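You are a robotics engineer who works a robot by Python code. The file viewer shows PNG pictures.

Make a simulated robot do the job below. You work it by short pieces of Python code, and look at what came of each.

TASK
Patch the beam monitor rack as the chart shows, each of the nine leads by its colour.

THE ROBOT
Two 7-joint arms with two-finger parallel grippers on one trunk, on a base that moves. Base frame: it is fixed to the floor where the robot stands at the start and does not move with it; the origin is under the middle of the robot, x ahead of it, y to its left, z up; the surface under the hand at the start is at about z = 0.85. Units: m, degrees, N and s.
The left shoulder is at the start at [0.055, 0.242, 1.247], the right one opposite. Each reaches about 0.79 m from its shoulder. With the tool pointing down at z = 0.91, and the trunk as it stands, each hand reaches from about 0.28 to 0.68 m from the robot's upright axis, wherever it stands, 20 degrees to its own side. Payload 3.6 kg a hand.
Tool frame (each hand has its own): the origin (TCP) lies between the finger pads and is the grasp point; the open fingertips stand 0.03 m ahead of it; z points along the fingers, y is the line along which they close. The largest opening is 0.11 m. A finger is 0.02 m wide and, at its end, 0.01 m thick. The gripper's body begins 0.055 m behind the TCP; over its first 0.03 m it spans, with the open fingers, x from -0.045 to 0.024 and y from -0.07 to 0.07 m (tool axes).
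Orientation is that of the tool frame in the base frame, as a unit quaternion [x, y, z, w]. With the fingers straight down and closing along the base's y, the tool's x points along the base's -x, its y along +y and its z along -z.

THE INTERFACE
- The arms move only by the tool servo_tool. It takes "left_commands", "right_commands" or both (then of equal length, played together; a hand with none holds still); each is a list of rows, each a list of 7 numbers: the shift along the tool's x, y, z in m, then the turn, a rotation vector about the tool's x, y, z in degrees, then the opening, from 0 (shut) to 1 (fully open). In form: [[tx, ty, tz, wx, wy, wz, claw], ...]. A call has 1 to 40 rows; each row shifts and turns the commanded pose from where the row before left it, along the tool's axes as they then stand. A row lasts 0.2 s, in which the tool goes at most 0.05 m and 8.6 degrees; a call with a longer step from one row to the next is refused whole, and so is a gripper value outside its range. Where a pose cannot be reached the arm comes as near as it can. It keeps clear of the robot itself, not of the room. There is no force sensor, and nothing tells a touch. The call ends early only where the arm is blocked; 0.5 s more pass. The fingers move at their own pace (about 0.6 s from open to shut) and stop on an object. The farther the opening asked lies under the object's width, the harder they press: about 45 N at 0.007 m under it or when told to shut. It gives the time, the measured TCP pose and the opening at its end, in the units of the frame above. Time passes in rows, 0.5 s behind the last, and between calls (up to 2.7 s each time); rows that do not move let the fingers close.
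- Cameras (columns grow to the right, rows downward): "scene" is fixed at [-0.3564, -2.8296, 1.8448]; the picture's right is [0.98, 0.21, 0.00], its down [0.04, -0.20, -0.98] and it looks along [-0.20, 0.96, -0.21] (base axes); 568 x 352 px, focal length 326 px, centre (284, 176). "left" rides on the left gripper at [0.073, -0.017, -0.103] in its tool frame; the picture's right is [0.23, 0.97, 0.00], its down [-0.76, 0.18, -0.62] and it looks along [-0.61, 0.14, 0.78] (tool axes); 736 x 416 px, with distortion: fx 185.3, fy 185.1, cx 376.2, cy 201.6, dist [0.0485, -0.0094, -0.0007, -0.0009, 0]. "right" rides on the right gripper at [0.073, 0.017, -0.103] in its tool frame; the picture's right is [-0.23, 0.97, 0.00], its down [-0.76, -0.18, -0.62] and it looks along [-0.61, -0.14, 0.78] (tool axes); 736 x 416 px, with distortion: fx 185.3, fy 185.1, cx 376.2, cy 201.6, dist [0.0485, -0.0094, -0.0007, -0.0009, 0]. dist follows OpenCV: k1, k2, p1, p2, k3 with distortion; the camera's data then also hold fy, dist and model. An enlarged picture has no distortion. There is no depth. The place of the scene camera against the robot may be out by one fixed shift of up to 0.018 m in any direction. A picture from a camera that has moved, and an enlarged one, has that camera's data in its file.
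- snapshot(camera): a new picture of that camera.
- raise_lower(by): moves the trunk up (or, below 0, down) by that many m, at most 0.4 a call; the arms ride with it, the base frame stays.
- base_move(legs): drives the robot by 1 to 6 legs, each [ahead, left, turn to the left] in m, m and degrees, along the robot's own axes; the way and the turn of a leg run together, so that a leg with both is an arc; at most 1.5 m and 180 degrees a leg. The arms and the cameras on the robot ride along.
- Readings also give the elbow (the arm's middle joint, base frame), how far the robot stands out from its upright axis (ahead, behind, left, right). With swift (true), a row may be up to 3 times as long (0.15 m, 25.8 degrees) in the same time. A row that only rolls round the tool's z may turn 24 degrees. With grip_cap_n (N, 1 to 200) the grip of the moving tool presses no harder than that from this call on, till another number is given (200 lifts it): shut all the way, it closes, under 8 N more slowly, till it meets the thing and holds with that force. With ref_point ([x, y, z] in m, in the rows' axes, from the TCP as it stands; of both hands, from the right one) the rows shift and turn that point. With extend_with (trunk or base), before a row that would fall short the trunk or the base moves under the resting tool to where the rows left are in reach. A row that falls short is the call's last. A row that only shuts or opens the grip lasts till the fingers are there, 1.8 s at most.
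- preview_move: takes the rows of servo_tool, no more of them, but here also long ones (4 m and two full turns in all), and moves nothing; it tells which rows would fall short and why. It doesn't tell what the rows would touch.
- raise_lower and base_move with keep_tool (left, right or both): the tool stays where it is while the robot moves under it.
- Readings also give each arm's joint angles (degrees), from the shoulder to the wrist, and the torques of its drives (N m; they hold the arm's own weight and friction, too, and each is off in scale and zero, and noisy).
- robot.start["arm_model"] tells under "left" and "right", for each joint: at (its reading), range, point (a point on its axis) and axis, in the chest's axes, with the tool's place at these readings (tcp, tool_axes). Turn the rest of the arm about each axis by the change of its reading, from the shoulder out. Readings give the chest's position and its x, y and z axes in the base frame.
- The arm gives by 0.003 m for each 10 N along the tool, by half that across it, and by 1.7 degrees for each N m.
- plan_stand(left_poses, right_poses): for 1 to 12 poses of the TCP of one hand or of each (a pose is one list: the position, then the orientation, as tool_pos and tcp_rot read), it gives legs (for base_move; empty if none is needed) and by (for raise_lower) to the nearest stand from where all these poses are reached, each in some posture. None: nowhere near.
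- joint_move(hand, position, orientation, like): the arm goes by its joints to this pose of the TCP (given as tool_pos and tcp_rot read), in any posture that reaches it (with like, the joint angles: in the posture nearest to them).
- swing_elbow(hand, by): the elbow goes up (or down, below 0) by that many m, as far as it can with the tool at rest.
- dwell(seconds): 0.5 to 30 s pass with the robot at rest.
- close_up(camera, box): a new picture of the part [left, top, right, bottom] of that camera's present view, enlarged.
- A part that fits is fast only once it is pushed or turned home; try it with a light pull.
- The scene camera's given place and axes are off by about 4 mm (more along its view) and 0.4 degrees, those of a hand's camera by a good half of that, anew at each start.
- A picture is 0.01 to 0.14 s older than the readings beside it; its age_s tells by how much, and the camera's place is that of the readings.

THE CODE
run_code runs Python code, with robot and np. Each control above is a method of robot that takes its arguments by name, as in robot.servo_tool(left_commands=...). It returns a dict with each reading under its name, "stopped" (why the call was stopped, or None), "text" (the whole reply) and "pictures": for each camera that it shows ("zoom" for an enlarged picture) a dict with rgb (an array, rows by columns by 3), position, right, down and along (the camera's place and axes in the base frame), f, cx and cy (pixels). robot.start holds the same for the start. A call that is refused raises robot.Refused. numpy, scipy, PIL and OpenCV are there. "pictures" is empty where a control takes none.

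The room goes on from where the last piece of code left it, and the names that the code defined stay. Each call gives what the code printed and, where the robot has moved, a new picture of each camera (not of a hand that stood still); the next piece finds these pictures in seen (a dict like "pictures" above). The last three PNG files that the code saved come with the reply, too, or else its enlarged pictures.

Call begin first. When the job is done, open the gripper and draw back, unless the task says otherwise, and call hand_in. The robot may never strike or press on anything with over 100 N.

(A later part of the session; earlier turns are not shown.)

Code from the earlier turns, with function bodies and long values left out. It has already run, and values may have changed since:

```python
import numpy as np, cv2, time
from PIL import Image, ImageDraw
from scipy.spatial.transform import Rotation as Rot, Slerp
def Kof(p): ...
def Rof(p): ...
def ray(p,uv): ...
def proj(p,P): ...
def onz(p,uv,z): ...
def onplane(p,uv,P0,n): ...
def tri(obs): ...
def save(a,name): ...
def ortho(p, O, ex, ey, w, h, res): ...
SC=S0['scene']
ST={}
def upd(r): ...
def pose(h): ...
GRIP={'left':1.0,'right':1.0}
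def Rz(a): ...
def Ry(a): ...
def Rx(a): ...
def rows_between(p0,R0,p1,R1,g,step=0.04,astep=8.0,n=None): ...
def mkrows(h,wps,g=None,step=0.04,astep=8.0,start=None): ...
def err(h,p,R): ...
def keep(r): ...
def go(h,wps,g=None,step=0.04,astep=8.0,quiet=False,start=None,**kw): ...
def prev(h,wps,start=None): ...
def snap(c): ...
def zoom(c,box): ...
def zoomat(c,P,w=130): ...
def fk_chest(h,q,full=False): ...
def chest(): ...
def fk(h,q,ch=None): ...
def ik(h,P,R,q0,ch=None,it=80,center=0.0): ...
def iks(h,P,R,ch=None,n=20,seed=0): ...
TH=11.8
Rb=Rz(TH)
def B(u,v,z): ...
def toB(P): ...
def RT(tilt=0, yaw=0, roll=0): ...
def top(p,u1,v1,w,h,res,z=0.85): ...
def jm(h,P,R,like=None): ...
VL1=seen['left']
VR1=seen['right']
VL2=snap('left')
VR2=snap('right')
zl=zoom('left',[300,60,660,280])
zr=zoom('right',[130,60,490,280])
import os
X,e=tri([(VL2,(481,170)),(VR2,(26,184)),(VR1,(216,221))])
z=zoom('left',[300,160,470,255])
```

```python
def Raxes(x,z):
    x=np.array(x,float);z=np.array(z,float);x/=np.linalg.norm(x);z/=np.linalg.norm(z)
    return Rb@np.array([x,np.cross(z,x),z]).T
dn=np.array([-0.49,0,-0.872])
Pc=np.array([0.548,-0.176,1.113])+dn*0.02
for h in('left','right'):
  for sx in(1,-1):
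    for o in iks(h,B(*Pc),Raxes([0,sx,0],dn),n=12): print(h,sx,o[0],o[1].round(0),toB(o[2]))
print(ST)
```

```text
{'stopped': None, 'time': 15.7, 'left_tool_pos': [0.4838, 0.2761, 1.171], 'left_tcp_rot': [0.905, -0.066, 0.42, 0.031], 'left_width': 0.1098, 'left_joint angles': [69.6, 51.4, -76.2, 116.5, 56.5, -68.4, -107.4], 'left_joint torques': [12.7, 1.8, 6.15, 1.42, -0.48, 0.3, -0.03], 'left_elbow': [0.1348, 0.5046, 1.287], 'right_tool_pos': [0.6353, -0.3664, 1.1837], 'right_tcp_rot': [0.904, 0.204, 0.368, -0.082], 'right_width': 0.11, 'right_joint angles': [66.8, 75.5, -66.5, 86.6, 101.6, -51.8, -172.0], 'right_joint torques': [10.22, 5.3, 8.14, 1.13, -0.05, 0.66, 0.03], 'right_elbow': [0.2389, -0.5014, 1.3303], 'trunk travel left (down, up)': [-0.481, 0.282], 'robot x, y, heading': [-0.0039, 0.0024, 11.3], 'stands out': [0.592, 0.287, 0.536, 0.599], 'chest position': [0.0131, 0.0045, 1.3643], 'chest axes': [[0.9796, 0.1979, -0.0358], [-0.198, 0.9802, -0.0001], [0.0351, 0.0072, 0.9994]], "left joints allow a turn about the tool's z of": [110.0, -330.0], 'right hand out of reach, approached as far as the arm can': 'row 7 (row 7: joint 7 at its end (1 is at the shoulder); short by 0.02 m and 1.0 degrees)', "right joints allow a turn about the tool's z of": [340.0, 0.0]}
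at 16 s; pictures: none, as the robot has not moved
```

```python
def chest_at(z,bu=0,bv=0,hd=None):
    # approx model of chest for height z
    pitch=np.interp(z,[0.9,1.248,1.368,1.45,1.7],[16,5.64,2.0,0,0]); fx=np.interp(z,[0.9,1.248,1.368,1.45,1.7],[0.08,0.036,0.0155,0,0])
    Rh=Rz(TH if hd is None else hd)
    return B(bu,bv,0)+Rh@np.array([fx,0,z]),Rh@Ry(pitch)
for zc in (1.25,1.15):
 for h in('right',):
  for sx in(1,-1):
    for o in iks(h,B(*Pc),Raxes([0,sx,0],dn),ch=chest_at(zc,0.02),n=12): print(zc,h,sx,round(o[0]),o[1].round(0),toB(o[2]))
q=lambda P,R:[float(x) for x in list(P)+list(Rot.from_matrix(R).as_quat())]
for sx in (1,-1):
    print(robot.plan_stand(right_poses=[q(B(*Pc),Raxes([0,sx,0],dn)),q(B(*(Pc-dn*0.07)),Raxes([0,sx,0],dn))])['text'])
```

```text
1.25 right 1 30 [ 109.   17. -117.   55.  -98.  131. -105.] [ 0.3764 -0.3063  1.3046]
1.15 right 1 21 [ 124.   16. -123.   55.  -96.  143. -114.] [ 0.3708 -0.3022  1.2671]
1.15 right 1 2 [ 116.   19. -102.   55. -162. -162. -158.] [ 0.3798 -0.3165  1.2322]
legs: [[0.15, 0.075, 0.0]]
by: 0.0
legs: [[0.15, 0.075, 0.0]]
by: 0.0
at 16 s; pictures: scene
```

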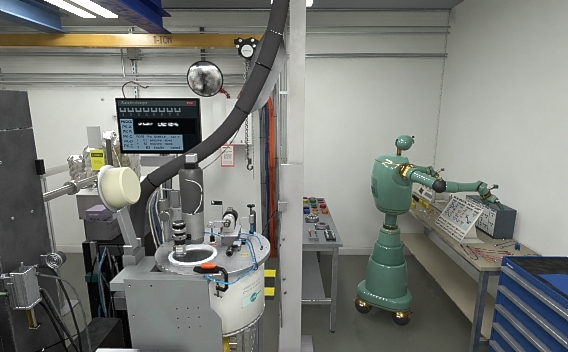

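```python
go('right',[(B(0.50,-0.42,1.30),RT(45,0))])
go('left',[(B(0.49,0.10,1.12),RT(55,0)),(B(0.495,0.075,1.015),RT(55,0))],g=0.0)
a=snap('left');z=zoom('left',[290,100,550,250])
```

```text
right at [ 0.5742 -0.3089  1.3013] err mm [-1.1 -0.   1.3] deg [ 0.2 -0.3  0.2] w 0.11 q [78.8, 79.2, -61.6, 111.9, 91.7, -78.7, -123.8]
left at [0.4689 0.1746 1.0154] err mm [-0.3 -0.   0.4] deg [ 0.2 -0.1  0.3] w 0.0 q [51.0, 25.4, -86.6, 102.4, 22.6, -92.4, -64.1]
at 19 s; pictures: scene, right, left, 035_zoom.png
```

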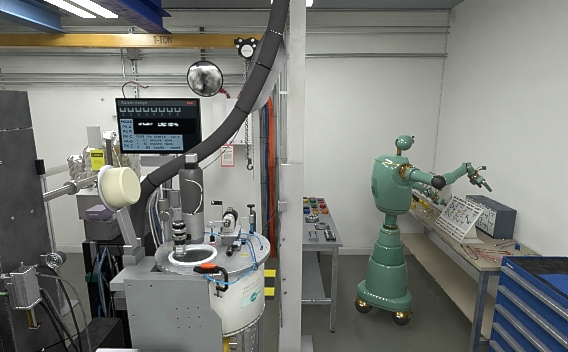

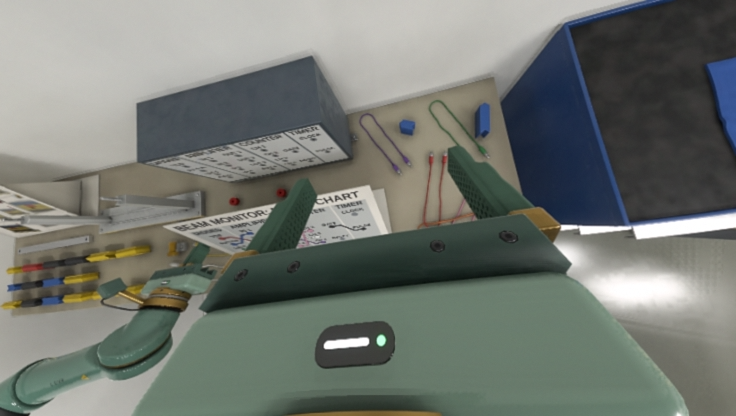

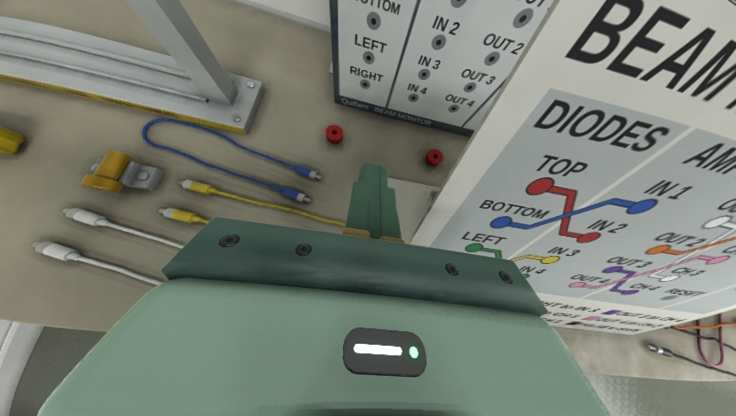

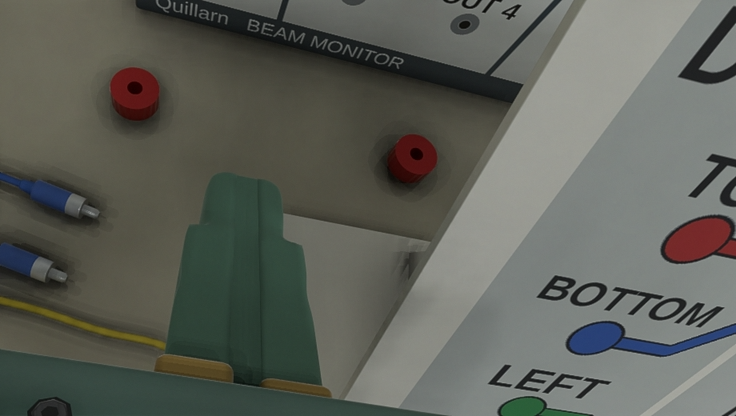

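```python
go('left',[(B(0.495,0.058,1.015),RT(55,0))])
box=[330,170,400,210]
ref=zoom('right',box)['rgb']
g=lambda a:cv2.cvtColor(a,cv2.COLOR_RGB2GRAY).astype(np.float32)
p0,R0=pose('left');cmd=p0.copy()
for i in range(12):
    d=B(0,-0.0015,0);cmd=cmd+d
    r=keep(robot.servo_tool(left_commands=[list(R0.T@d)+[0,0,0,0]]))
    s=cv2.phaseCorrelate(g(ref),g(zoom('right',box)['rgb']))[0]
    e=toB(pose('left')[0]-cmd)*1000
    print(i,toB(pose('left')[0]),e.round(1),np.round(s,1),ST['left_joint torques'],r['stopped'])
    if abs(e[1])>2.6 or abs(s[0])>8: break
```

```text
left at [0.4725 0.1583 1.0148] err mm [-0.2  0.3 -0.2] deg [ 0.2 -0.2 -0.2] w 0.0 q [50.9, 22.7, -86.5, 100.5, 22.7, -92.9, -64.4]
0 [0.4957 0.0578 1.0137] [ 0.8  0.9 -1.1] [ 0.7 -0.5] [12.85, -1.38, 5.19, 3.16, -0.7, -0.19, -0.01] None
1 [0.4946 0.0541 1.0132] [-0.3 -1.2 -1.6] [-1.  -0.2] [12.13, -1.29, 5.54, 3.09, -0.59, -0.3, 0.07] None
2 [0.4935 0.0532 1.0144] [-1.4 -0.6 -0.4] [-1.   0.5] [12.44, -1.09, 5.16, 3.25, -0.67, -0.34, 0.1] None
3 [0.4949 0.0517 1.013 ] [ 0.  -0.6 -1.8] [-0.6  0.2] [13.49, -1.25, 5.13, 2.92, -0.56, -0.3, 0.08] None
4 [0.495  0.0502 1.0129] [ 0.1 -0.6 -1.9] [-0.8  0.2] [13.52, -1.14, 4.63, 3.09, -0.6, -0.23, 0.0] None
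5 [0.4954 0.048  1.0111] [ 0.5 -1.3 -3.7] [-0.6  0.1] [12.21, -1.25, 5.18, 3.07, -0.74, -0.28, 0.13] None
6 [0.4946 0.046  1.0128] [-0.3 -1.8 -2. ] [ 3.7 -0.9] [12.59, -1.98, 5.03, 3.09, -0.73, -0.25, 0.12] None
7 [0.4944 0.0461 1.0137] [-0.5 -0.3 -1.1] [ 9.4 -0.8] [12.85, -1.84, 5.41, 3.46, -0.65, -0.17, 0.08] None
at 24 s; pictures: scene, left, 050_zoom.png, 052_zoom.png, 054_zoom.png
```

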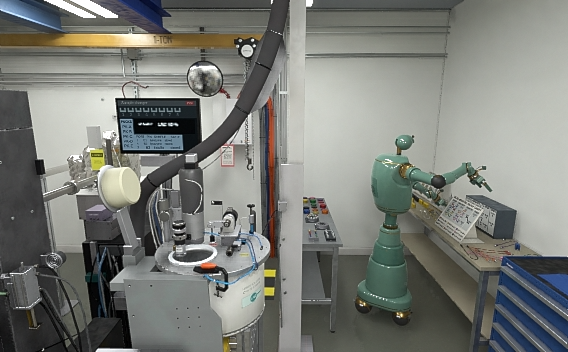

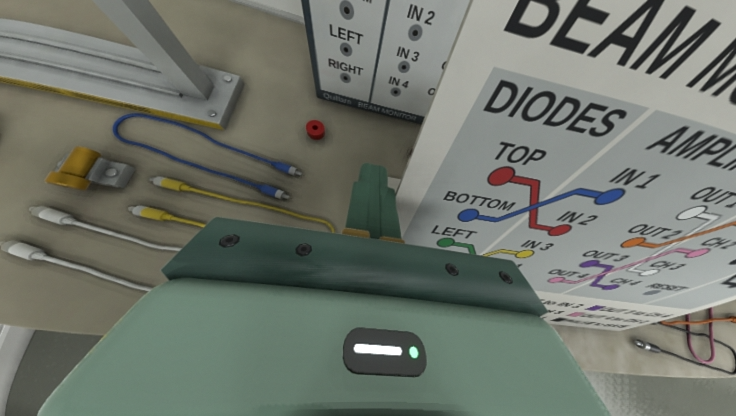

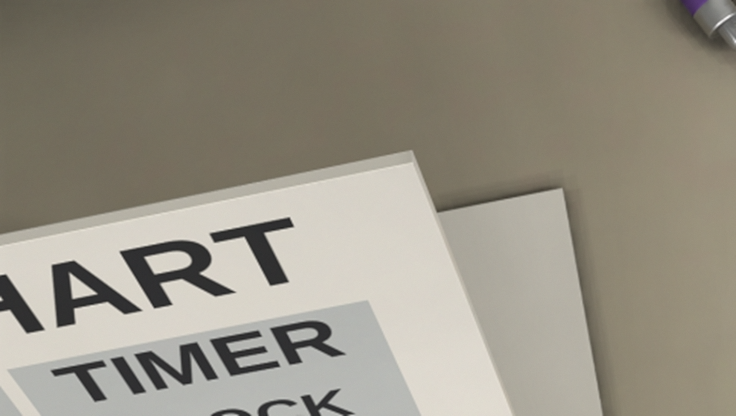

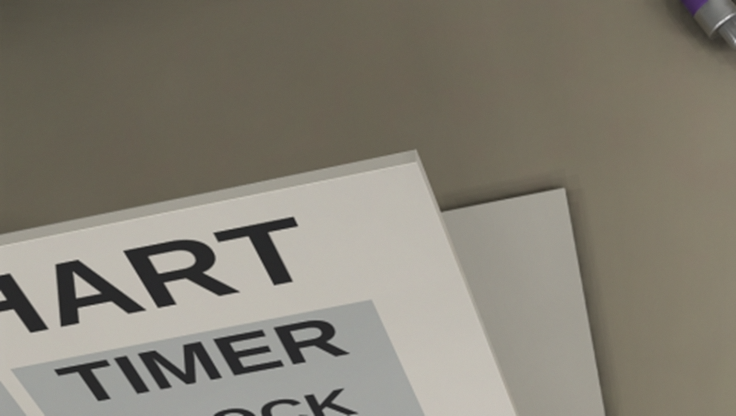

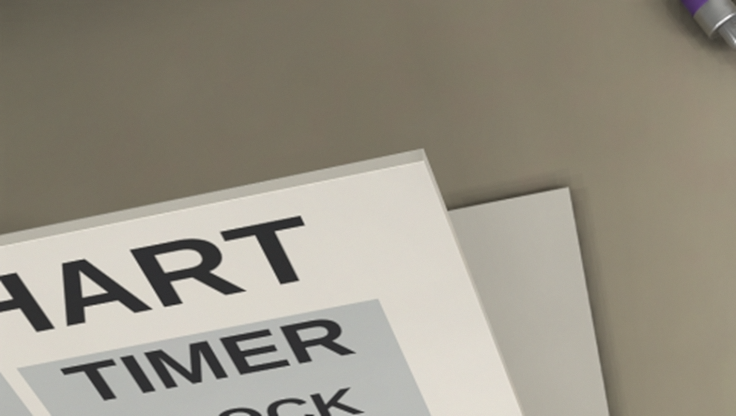

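```python
go('left',[(B(0.49,0.09,1.02),RT(55,0)),(B(0.45,0.20,1.25),RT(45,0))],g=0.0)
VR3=snap('right')
go('right',[(B(0.48,-0.62,1.33),RT(45,-35))])
VR4=snap('right')
z=zoom('scene',[440,220,568,352])
```

```text
left at [0.3997 0.2894 1.2478] err mm [ 0.1  1.6 -2.2] deg [-0.4 -0.2 -0.3] w 0.0 q [72.8, 52.8, -65.0, 135.1, 81.9, -113.9, -69.8]
right at [ 0.5947 -0.507   1.3299] err mm [-1.9  1.7 -0.1] deg [ 0.   0.1 -0.4] w 0.11 q [79.3, 82.6, -57.9, 91.1, 85.4, -89.7, -112.1]
at 28 s; pictures: scene, right, left, 060_zoom.png
```

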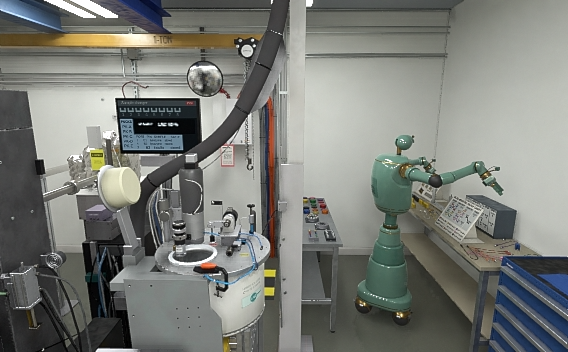

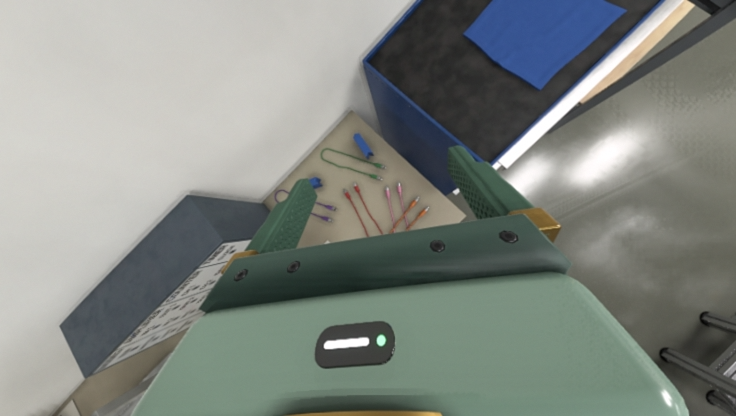

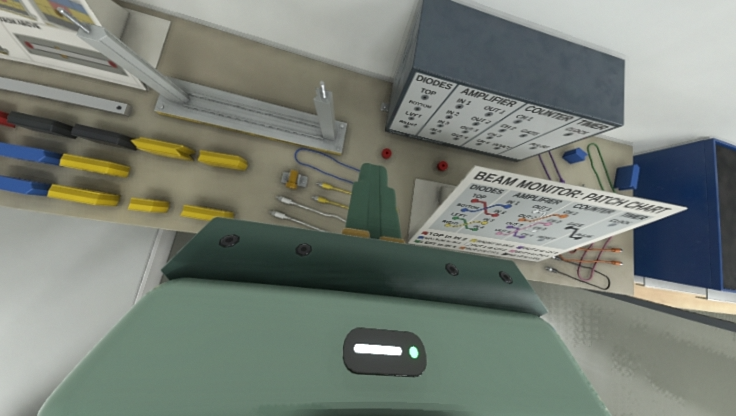

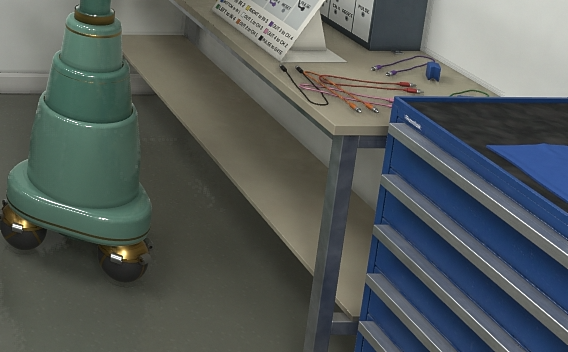

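```python
zs2=z
for n,obs in [('cab back-left',[(VR4,(364,62)),(VR3,(566,24)),(VR2,(647,23))]),('cab front-left',[(VR4,(493,166)),(VR3,(624,225)),(zs2,(395,97))]),('cloth a',[(VR4,(465,35)),(VR3,(706,65))]),('cloth b',[(VR4,(540,89)),(zs2,(486,146))])]:
    X,e=tri(obs);print(n,toB(X),e)
for uv in [(465,35),(540,89),(626,10),(662,3)]: print(toB(onz(VR4,uv,1.0)))
z=zoom('scene',[290,175,380,265])
save(top(VR4,1.0,-0.3,1100,750,0.001,z=1.0),'a.png')
```

```text
cab back-left [ 0.8513 -0.8524  0.971 ] [0.0013, 0.0012, 0.0025]
cab front-left [ 0.4005 -0.86    0.9563] [0.0042, 0.004, 0.0021]
cloth a [ 0.6924 -1.0795  0.954 ] [0.0002, 0.0002]
cloth b [ 0.4501 -1.0715  0.9528] [0.0039, 0.0039]
[ 0.67   -1.0371  1.    ]
[ 0.4532 -1.0319  1.    ]
[ 0.4444 -1.2568  1.    ]
[ 0.4027 -1.3057  1.    ]
at 28 s; pictures: a.png
```

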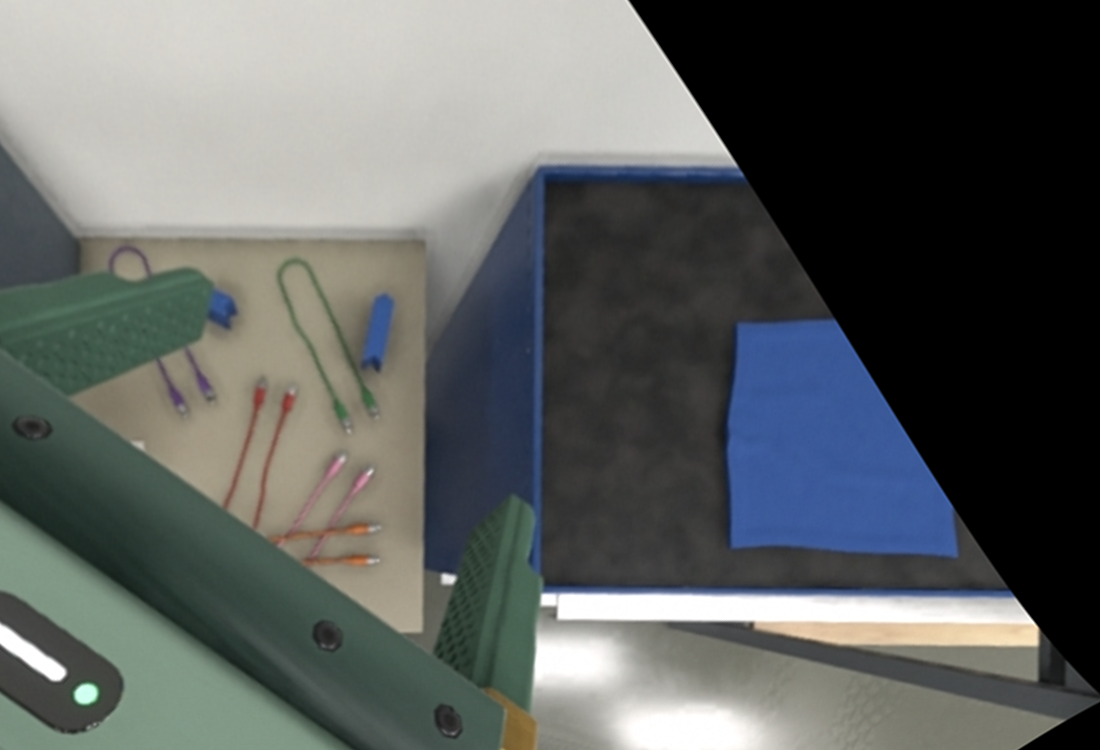

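```python
print('wheel',toB(onz(zs2,(125,262),0.06)),toB(onz(zs2,(22,230),0.06)))
print('leg foot',toB(onplane(zs2,(318,350),B(0,-0.78,0),B(0,1,0))), 'shelf corner',toB(onplane(zs2,(335,313),B(0,-0.78,0),B(0,1,0))),'top corner',toB(onplane(zs2,(335,128),B(0,-0.78,0),B(0,1,0))))
print('back table',toB(onz(SC,(342,244),0.85)),toB(onz(SC,(324,198),0.85)),toB(onz(SC,(333,331),0)), 'pillar',toB(onz(SC,(302,352),0)))
for zc in (1.25,1.32):
  for lean in (0,20):
    zz=dn*np.cos(np.radians(lean))+np.array([0,1,0])*np.sin(np.radians(lean));xx=np.array([0,1,0])*np.cos(np.radians(lean))-dn*np.sin(np.radians(lean))
    for o in iks('right',B(*(Pc+[0,0,0.05])),Raxes(xx,zz),ch=chest_at(zc,0.04,0.0),n=12): print(zc,lean,round(o[0]),o[1].round(0),toB(o[2]))
```

```text
wheel [ 0.0853 -0.1952  0.06  ] [-0.2071 -0.0225  0.06  ]
leg foot [ 0.3569 -0.78    0.2262] shelf corner [ 0.3866 -0.78    0.3335] top corner [ 0.3235 -0.78    0.8388]
back table [-0.5014 -0.4348  0.85  ] [-0.4874  0.8118  0.85  ] [-0.5193 -0.2815  0.    ] pillar [-0.7926 -0.5223 -0.    ]
1.25 0 29 [ 116.   20. -118.   62.  -96.  134. -102.] [ 0.3835 -0.3229  1.3398]
1.25 20 40 [ 107.   31. -102.   67.  -88.  124.  -91.] [ 0.3714 -0.3796  1.3007]
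1.25 20 2 [ 127.  -20.  145.   67.    4.  130. -155.] [ 0.3629 -0.1518  1.3838]
1.32 0 31 [ 105.   19. -116.   59.  -97.  127. -100.] [ 0.3838 -0.3166  1.3651]
1.32 20 45 [  97.   29. -102.   63.  -90.  118.  -92.] [ 0.3685 -0.3703  1.333 ]
1.32 20 2 [ 116.  -18.  145.   63.   12.  121. -150.] [ 0.3709 -0.1589  1.4114]
at 28 s; pictures: none, as the robot has not moved
```

```python
go('right',[(B(0.45,-0.35,1.36),RT(40,0))],g=0.5)
go('left',[(B(0.40,0.28,1.33),RT(45,0))])
r=keep(robot.base_move(legs=[[0.05,0,0.4]]));print(r['stopped'],ST['robot x, y, heading'])
r=keep(robot.raise_lower(by=-0.06));print(r['stopped'],ST['chest position'],toB(pose('right')[0]),toB(pose('left')[0]))
lean=15
zz=dn*np.cos(np.radians(lean))+np.array([0,1,0])*np.sin(np.radians(lean));xx=np.array([0,1,0])*np.cos(np.radians(lean))-dn*np.sin(np.radians(lean))
Rch=Raxes(xx,zz)
Ptop=np.array([0.549,-0.177,1.113])
jm('right',B(*(Ptop-dn*0.075)),Rch,[105,29,-105,65,-90,122,-92])
```

```text
right at [ 0.5108 -0.2519  1.3603] err mm [-1.3 -1.3  0.3] deg [-0.1  0.3 -0.2] w 0.0544 q [85.3, 72.2, -53.4, 121.5, 109.8, -108.8, -100.4]
left at [0.3336 0.3527 1.331 ] err mm [-0.7 -3.2  1. ] deg [-0.   0.2  0.3] w 0.0 q [82.8, 71.1, -54.5, 141.5, 104.0, -112.4, -78.1]
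None [0.0502, 0.007, 11.9]
None [0.0708, 0.0147, 1.3042] [ 0.5004 -0.3483  1.3018] [0.4474 0.2815 1.2714]
right None [ 0.5853 -0.1777  1.178 ] [103.9, 16.0, -112.0, 39.3, -94.9, 136.2, -113.7]
at 39 s; pictures: scene, right, left
```

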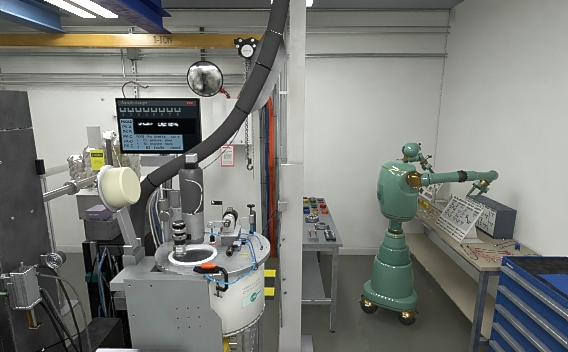

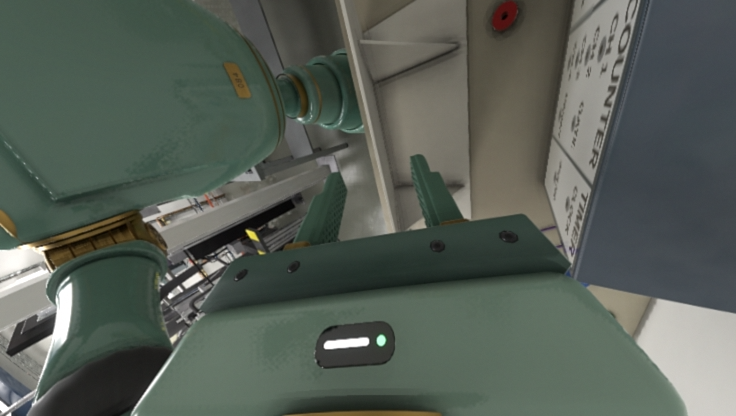

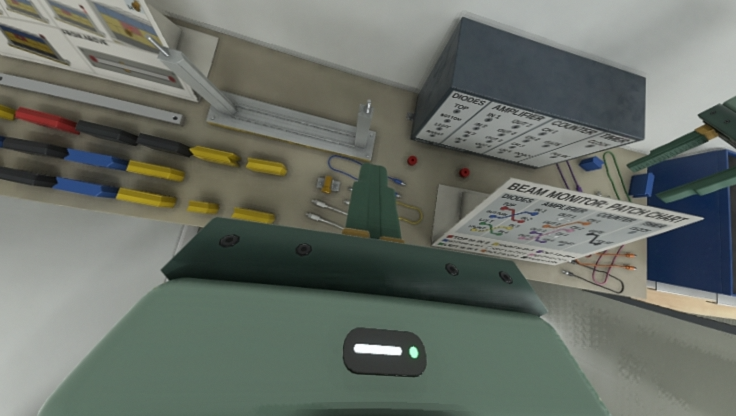

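```python
p=seen['right']
for uv in [(343,0),(372,125),(398,230)]: print(toB(onz(p,uv,1.113)))
for uv in [(468,20),(470,200)]: print('foot back',toB(onz(p,uv,0.852)))
go('right',[(B(*(Ptop+dn*0.015)),Rch)],step=0.02)
p=snap('right');z=zoom('right',[260,100,500,240])
```

```text
[ 0.5474 -0.0475  1.113 ]
[ 0.5493 -0.1352  1.113 ]
[ 0.5539 -0.2546  1.113 ]
foot back [ 0.5907 -0.0268  0.852 ]
foot back [ 0.5901 -0.34    0.852 ]
right at [ 0.5677 -0.0605  1.099 ] err mm [ 1.3  2.  -0.9] deg [ 0.3 -0.  -0. ] w 0.0544 q [96.4, 27.5, -105.7, 62.8, -90.5, 115.5, -92.5]
at 40 s; pictures: scene, right, 071_zoom.png
```

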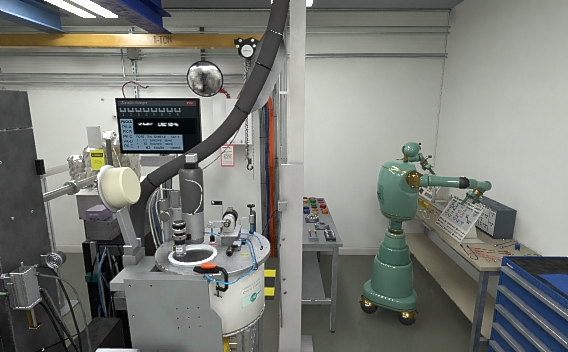

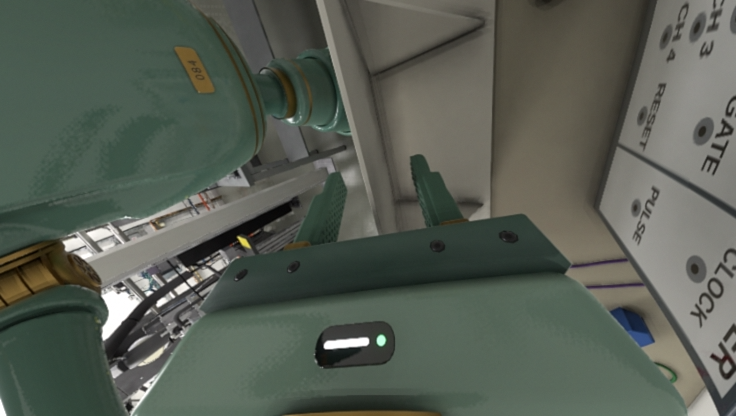

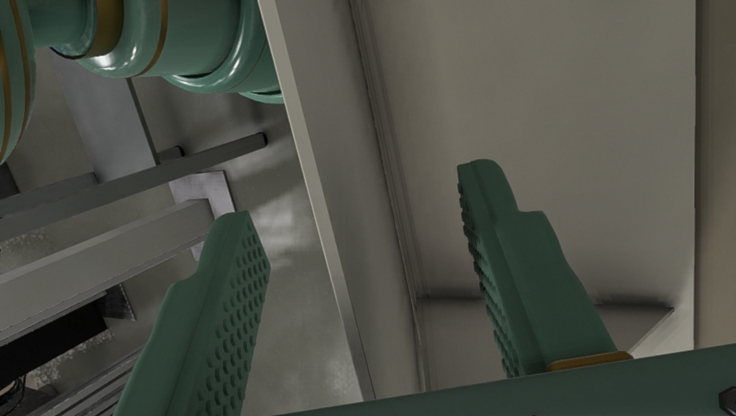

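```python
P,R=pose('right')
ys=[]
for uv in [(268,10),(305,160),(352,330)]:
    X=onz(z,uv,1.113); t=R.T@(X-P); print(t); ys.append(t[1])
dy=float(np.mean(ys)); print(dy)
r=keep(robot.servo_tool(right_commands=[[0,dy,0,0,0,0,0.5],[0,0,0,0,0,0,0.2],[0,0,0,0,0,0,0.08],[0,0,0,0,0,0,0.0],[0,0,0,0,0,0,0]]))
GRIP['right']=0
print(ST['right_width'],toB(pose('right')[0]),ST['right_joint torques'])
Pgrab,Rgrab=pose('right')
go('right',[(Pgrab+[0,0,0.02],None)],step=0.007)
print(ST['right_joint torques'])
z=zoom('scene',[430,185,525,265])
```

```text
[ 0.0566 -0.003   0.0007]
[ 0.0327 -0.0032 -0.0058]
[-0.001  -0.0023 -0.0156]
-0.0028402761446374423
0.0026 [ 0.5409 -0.177   1.1013] [15.04, -0.82, 6.25, -0.62, 0.36, 0.41, 0.01]
right at [ 0.565  -0.0625  1.1221] err mm [-0.7  0.1  0.8] deg [ 0.  -0.5 -0.1] w 0.0026 q [98.8, 28.4, -105.4, 64.7, -90.4, 117.2, -91.8]
[16.38, -0.03, 7.6, -0.72, 0.82, 0.78, 0.03]
at 43 s; pictures: scene, right, 075_zoom.png
```

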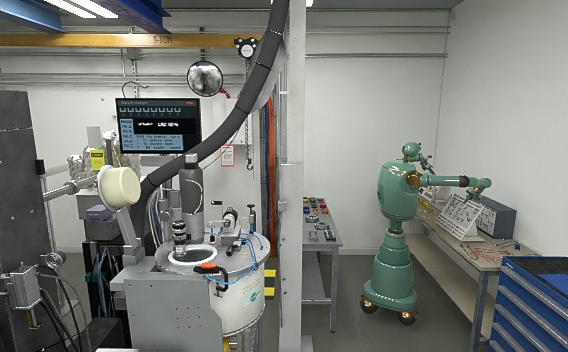

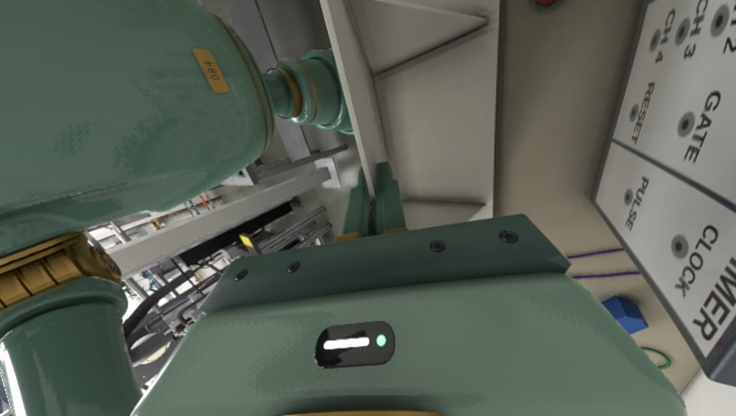

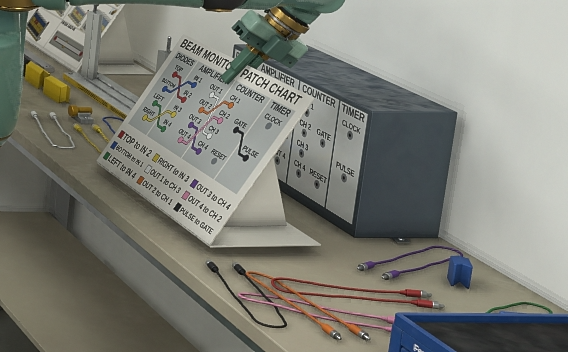

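```python
print(toB(Pgrab),Rot.from_matrix(Rgrab).as_quat())
go('right',[(Pgrab+[0,0,0.10],None)],step=0.015)
r=keep(robot.raise_lower(by=0.08));print(r['stopped'],ST['chest position'],toB(pose('right')[0]))
r=keep(robot.base_move(legs=[[-0.03,-0.45,0],[0,-0.55,0]]));print(r['stopped'],ST['robot x, y, heading'],toB(pose('right')[0]))
z=zoom('scene',[400,150,568,300])
```

```text
[ 0.5409 -0.177   1.1013] [ 0.6282  0.7242 -0.115  -0.2601]
right at [ 0.5653 -0.0624  1.2019] err mm [-0.4  0.2  0.6] deg [0. 0. 0.] w 0.0026 q [107.6, 27.6, -106.6, 63.1, -90.4, 127.3, -95.9]
None [0.0591, 0.0117, 1.3853] [ 0.5414 -0.1754  1.2788]
None [0.2233, -0.9728, 11.8] [ 0.5108 -1.1766  1.2804]
at 52 s; pictures: scene, right, left, 080_zoom.png
```

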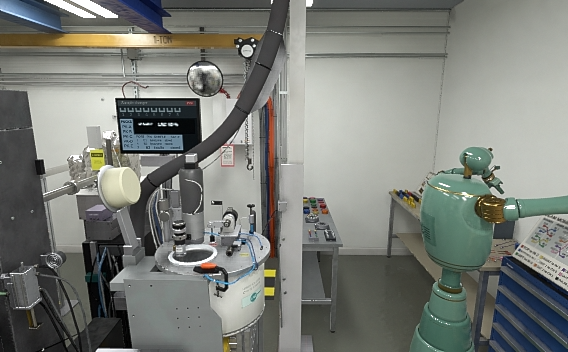

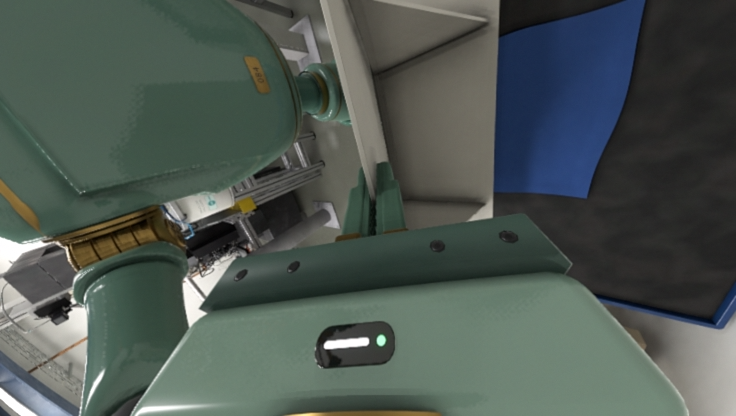

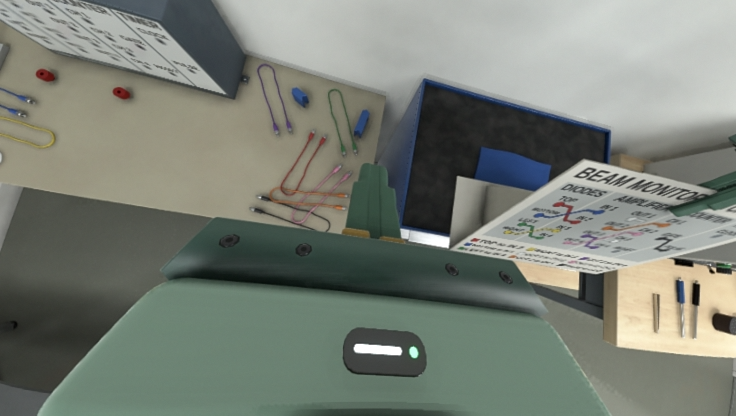

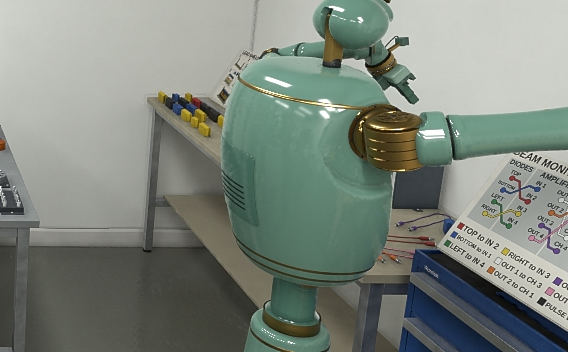

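```python
r=keep(robot.base_move(legs=[[0.04,0,0]]));print(r['stopped'],ST['robot x, y, heading'],toB(pose('right')[0]))
go('right',[(B(0.587,-1.18,1.245),None)],step=0.012)
print(ST['right_joint torques'])
p0,R0=pose('right');cmd=p0.copy()
box=[430,120,640,240]
for i in range(5):
    d=np.array([0,0,-0.004]);cmd=cmd+d
    r=keep(robot.servo_tool(right_commands=[list(R0.T@d)+[0,0,0,0]]))
    print(i,toB(pose('right')[0]),(toB(pose('right')[0]-cmd)*1000).round(1),ST['right_joint torques'])
    if ST['right_joint torques'][4]<0.45: break
z=zoom('left',[420,140,620,270])
```

```text
None [0.2617, -0.9659, 11.5] [ 0.5525 -1.179   1.2793]
right at [ 0.812  -1.035   1.2461] err mm [-3.9  0.   1.1] deg [ 0.1 -0.1 -0. ] w 0.0026 q [101.2, 15.6, -113.8, 38.6, -92.4, 134.3, -113.8]
[17.99, -0.36, 5.23, -2.29, 0.69, 0.95, -0.01]
0 [ 0.584  -1.179   1.2428] [0.8 0.1 0.7] [18.02, -0.73, 5.21, -2.26, 0.64, 0.84, 0.0]
1 [ 0.5837 -1.1793  1.2388] [ 0.5 -0.1  0.7] [18.42, -0.38, 5.22, -2.15, 0.69, 0.96, -0.01]
2 [ 0.5842 -1.1801  1.236 ] [ 1.  -0.9  1.9] [17.72, -0.78, 5.15, -2.13, 0.65, 0.96, 0.0]
3 [ 0.584  -1.1787  1.232 ] [0.8 0.4 1.9] [17.79, -0.72, 5.21, -2.13, 0.66, 0.89, 0.0]
4 [ 0.5847 -1.1781  1.2266] [1.6 1.1 0.5] [18.53, -0.83, 5.08, -1.98, 0.59, 0.95, 0.02]
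at 58 s; pictures: scene, right, left, 089_zoom.png
```

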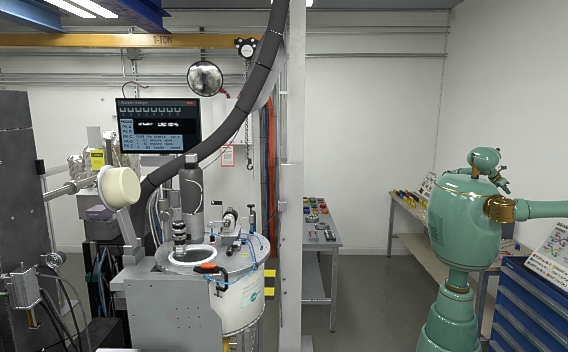

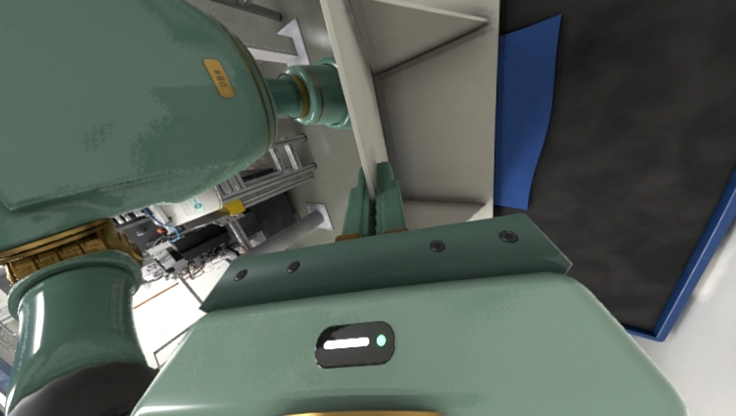

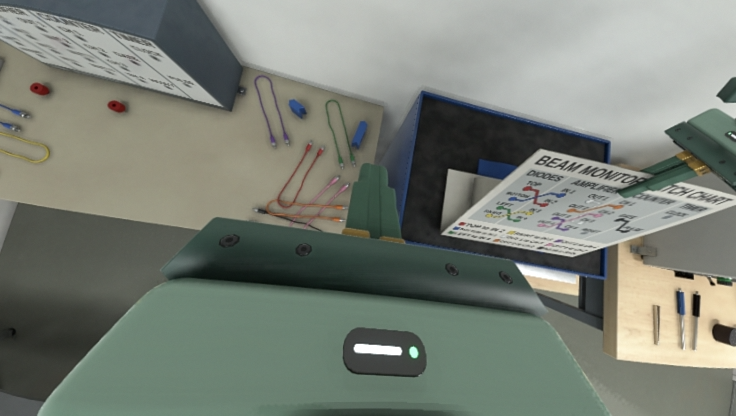

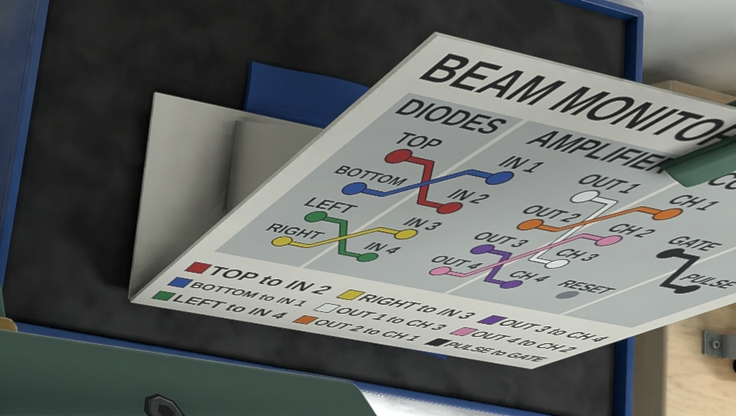

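```python
for i in range(12):
    d=np.array([0,0,-0.0025]);cmd=cmd+d
    r=keep(robot.servo_tool(right_commands=[list(R0.T@d)+[0,0,0,0]]))
    print(i,toB(pose('right')[0]),(toB(pose('right')[0]-cmd)*1000).round(1),ST['right_joint torques'])
    t=ST['right_joint torques']
    if t[5]<0.45 or t[0]<15.5: break
z=zoom('left',[420,140,620,270])
```

```text
0 [ 0.5852 -1.1777  1.2255] [2.1 1.5 1.9] [17.81, -0.77, 5.11, -2.14, 0.64, 0.96, 0.0]
1 [ 0.5843 -1.1792  1.222 ] [ 1.1 -0.   0.9] [18.27, -0.69, 5.35, -1.99, 0.67, 0.89, 0.03]
2 [ 0.5836 -1.1781  1.2195] [0.4 1.  0.9] [18.15, -0.12, 5.34, -1.66, 0.66, 0.89, 0.05]
3 [ 0.5831 -1.1786  1.2167] [-0.1  0.5  0.6] [17.32, -0.84, 5.08, -1.84, 0.63, 0.84, -0.01]
4 [ 0.5834 -1.1785  1.2169] [0.2 0.7 3.3] [15.09, -1.11, 3.99, -1.23, 0.28, 0.58, -0.04]
at 61 s; pictures: scene, right, 096_zoom.png
```

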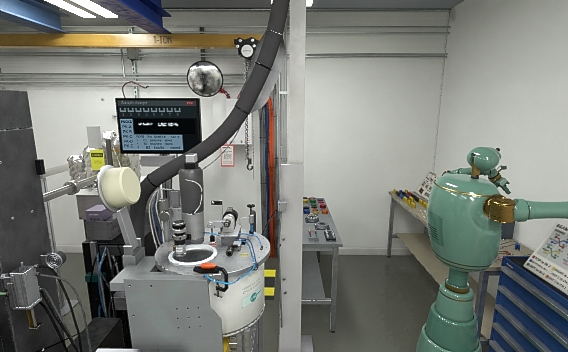

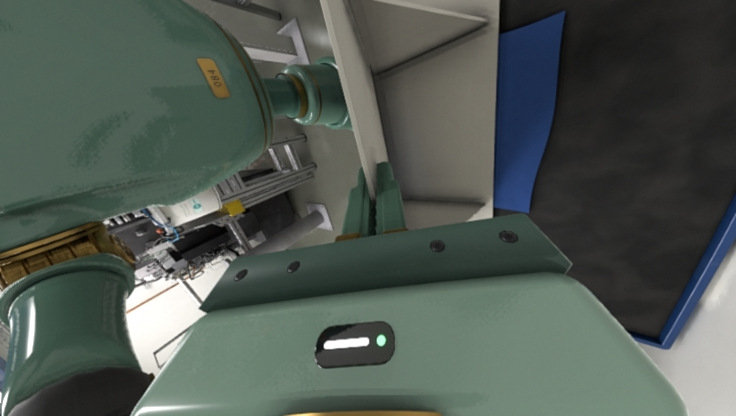

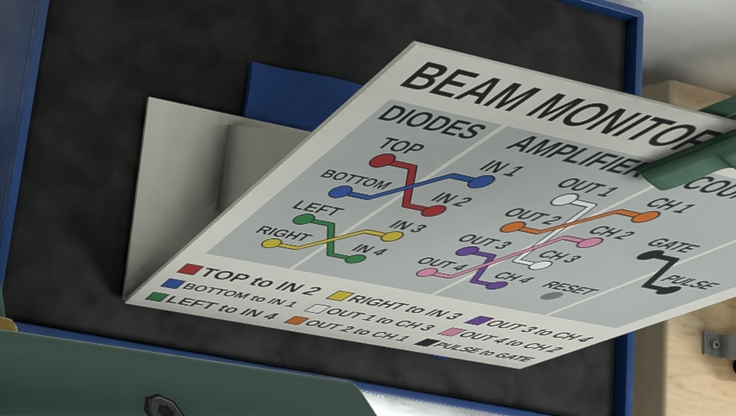

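```python
r=keep(robot.servo_tool(right_commands=[list(R0.T@np.array([0,0,-0.001]))+[0,0,0,0]]))
Ppark,Rpark=pose('right');print(toB(Ppark),ST['right_joint torques'],ST['robot x, y, heading'],ST['chest position'],ST['right_joint angles'])
park_state=dict(ST)
r=keep(robot.servo_tool(right_commands=[[0,0,0,0,0,0,0.1],[0,0,0,0,0,0,0.25],[0,0,0,0,0,0,0.6]]));GRIP['right']=0.6
z=zoom('left',[420,140,620,270])
prev('right',[(Ppark+B(0.02,-0.0,0.06),None)])
```

```text
[ 0.5836 -1.1785  1.2167] [14.16, -0.63, 3.97, -1.18, 0.23, 0.39, -0.06] [0.2616, -0.9659, 11.5] [0.2721, -0.9648, 1.3845] [97.7, 15.5, -112.8, 38.2, -91.9, 130.5, -112.2]
right hand would fall short: row 1 (row 1: the arm is stretched; short by 0.011 m and 0.0 degrees; no clear posture reaches the last pose from here; it does with the base 0.1 m ahead and 0.0 to the left; it does with the tool turned by [20.0, -17.0, -15.0] degrees about the base axes; with extend_with the robot looks for a place from which the rows are in reach)
at 64 s; pictures: scene, right, 100_zoom.png
```

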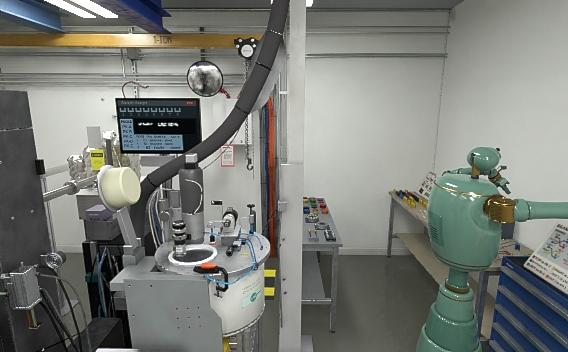

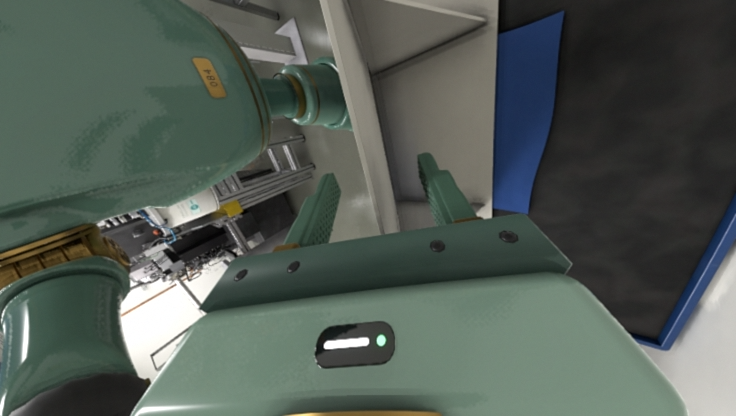

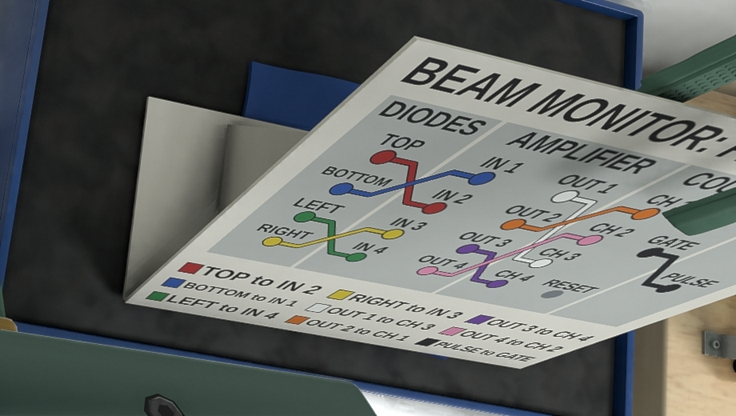

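```python
go('right',[(None,None)],g=1.0)
go('right',[(Ppark+B(0.005,0,0.03),None)],step=0.015)
r=keep(robot.raise_lower(by=0.08));print(r['stopped'],ST['chest position'],toB(pose('right')[0]))
z=zoom('left',[420,140,620,270])
r=keep(robot.base_move(legs=[[-0.06,0.0,0],[0,0.72,0.3]]));print(r['stopped'],ST['robot x, y, heading'],toB(pose('right')[0]),toB(pose('left')[0]))
```

```text
right at [ 0.8128 -1.0351  1.213 ] err mm [ 0.3 -0.5  0.1] deg [ 0.1  0.1 -0. ] w 0.1098 q [97.4, 16.0, -112.3, 39.0, -91.8, 129.3, -111.3]
right at [ 0.8173 -1.0315  1.2459] err mm [ 0.1  1.7 -0.8] deg [0. 0. 0.] w 0.1098 q [100.7, 13.1, -115.4, 33.7, -93.0, 136.6, -117.6]
None [0.2671, -0.9684, 1.4626] [ 0.5895 -1.1769  1.325 ]
None [0.0566, -0.2817, 11.8] [ 0.5288 -0.4615  1.3269] [ 0.3956 -0.0032  1.4297]
at 73 s; pictures: scene, right, left, 106_zoom.png
```

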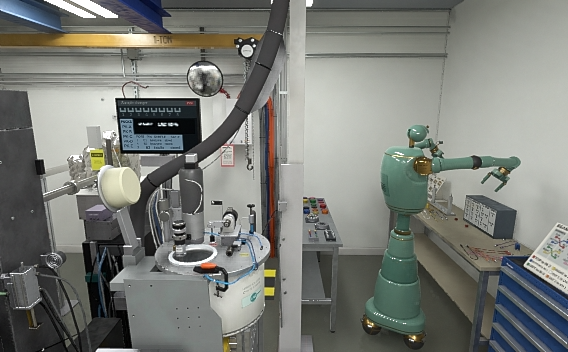

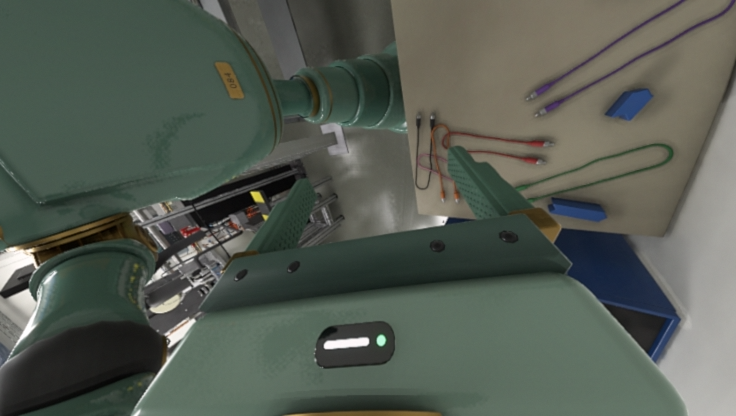

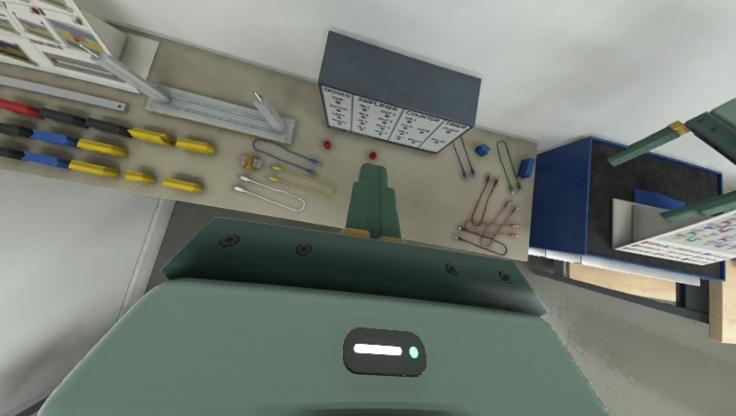

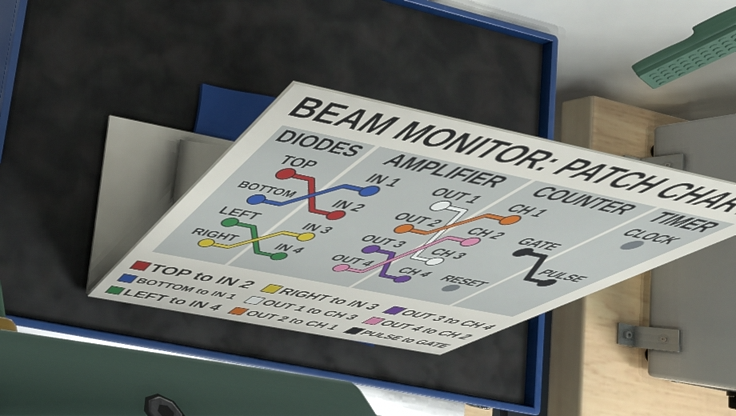

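```python
for zc in (1.2,1.3):
  ch=chest_at(zc,0.02,-0.08)
  for h,P,R in [('left',(0.67,0.11,0.92),RT(50)),('left',(0.67,-0.04,1.04),RT(50)),('left',(0.52,0.05,0.878),RT(50)),('right',(0.67,0.035,0.92),RT(50)),('right',(0.67,-0.25,0.96),RT(50)),('right',(0.52,-0.2,0.878),RT(50))]:
    for o in iks(h,B(*P),R,ch=ch,n=8)[:2]: print(zc,h,P,round(o[0]),o[1].round(0),toB(o[2]))
```

```text
1.2 left (0.67, 0.11, 0.92) 56 [ 65.  34. -71.  88.  41. -70. -98.] [0.3194 0.3133 1.0616]
1.2 left (0.67, -0.04, 1.04) 37 [ 82.  14. -74.  83.  56. -94. -85.] [0.3819 0.2088 1.1229]
1.2 left (0.67, -0.04, 1.04) 15 [ 108.   12. -113.   83. -149.   71.   70.] [0.3883 0.2006 1.2475]
1.2 left (0.52, 0.05, 0.878) 29 [ 40.  32. -63. 115.  27. -95. -84.] [0.2444 0.3071 0.9732]
1.2 right (0.67, 0.035, 0.92) 2 [ 72. -21. -75.  35.  30. -70. -90.] [ 0.3398 -0.1835  1.0868]
1.2 right (0.67, -0.25, 0.96) 53 [ 69.  32. -71.  91.  46. -77. -96.] [ 0.3318 -0.4658  1.0766]
1.2 right (0.52, -0.2, 0.878) 29 [ 40.  31. -63. 115.  27. -96. -83.] [ 0.2472 -0.4581  0.9697]
1.3 left (0.67, 0.11, 0.92) 50 [ 57.  27. -76.  69.  27. -52. -99.] [0.3035 0.2757 1.1285]
1.3 left (0.67, -0.04, 1.04) 33 [ 68.  10. -74.  72.  40. -79. -90.] [0.35   0.1908 1.1685]
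1.3 left (0.67, -0.04, 1.04) 6 [  92.    9. -114.   72. -158.   64.   76.] [0.3784 0.182  1.2765]
1.3 left (0.52, 0.05, 0.878) 47 [ 33.  28. -66.  97.  11. -74. -86.] [0.2144 0.2854 1.0518]
1.3 right (0.67, -0.25, 0.96) 50 [ 59.  27. -74.  75.  32. -60. -98.] [ 0.3108 -0.4365  1.1398]
1.3 right (0.52, -0.2, 0.878) 48 [ 33.  27. -67.  96.  10. -75. -85.] [ 0.2166 -0.4374  1.0493]
at 73 s; pictures: none, as the robot has not moved
```

```python
def baseB():
    x,y,h=ST['robot x, y, heading'];b=toB([x,y,0]);return b[0],b[1],h
def base_to(u,v,hd=TH,**kw):
    x,y,h=ST['robot x, y, heading'];d=Rz(h).T@(B(u,v,0)-[x,y,0])
    r=keep(robot.base_move(legs=[[float(d[0]),float(d[1]),float(hd-h)]],**kw));print('base',r['stopped'],np.round(baseB(),3));return r
def trunk_to(z,**kw):
    r=keep(robot.raise_lower(by=float(z-ST['chest position'][2]),**kw));print('trunk',r['stopped'],ST['chest position']);return r
jm('right',B(0.45,-0.55,1.33),RT(50),[70,55,-65,120,75,-100,-90])
go('left',[(B(0.45,0.0,1.33),RT(50))],g=1.0)
base_to(0.02,-0.08);trunk_to(1.27)
go('left',[(B(0.60,0.05,1.02),RT(60,-10))])
go('right',[(B(0.60,-0.22,1.0),RT(60,10))])
z=zoomat('right',B(0.709,-0.15,0.96),200)
```

```text
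right None [ 0.4499 -0.5502  1.3306] [65.1, 65.9, -63.6, 135.6, 67.2, -94.2, -83.7]
left at [0.4427 0.0922 1.33  ] err mm [2.2 0.2 0. ] deg [ 0.1  0.1 -0.1] w 0.1098 q [59.1, 68.3, -56.7, 134.4, 67.2, -91.2, -89.4]
base None [ 0.021 -0.076 11.9  ]
trunk None [0.0662, -0.0668, 1.2713]
left at [0.5769 0.1707 1.0187] err mm [-0.2 -0.9 -1.3] deg [0.1 0.  0.3] w 0.1098 q [53.1, 35.0, -65.9, 106.3, 26.7, -72.9, -96.8]
right at [ 0.6341 -0.0922  1.0004] err mm [1.8 0.5 0.4] deg [-0.2  0.3 -0.1] w 0.1098 q [53.9, 37.5, -69.6, 104.5, 24.4, -68.0, -95.1]
at 87 s; pictures: scene, right, left, 115_zoom.png
```

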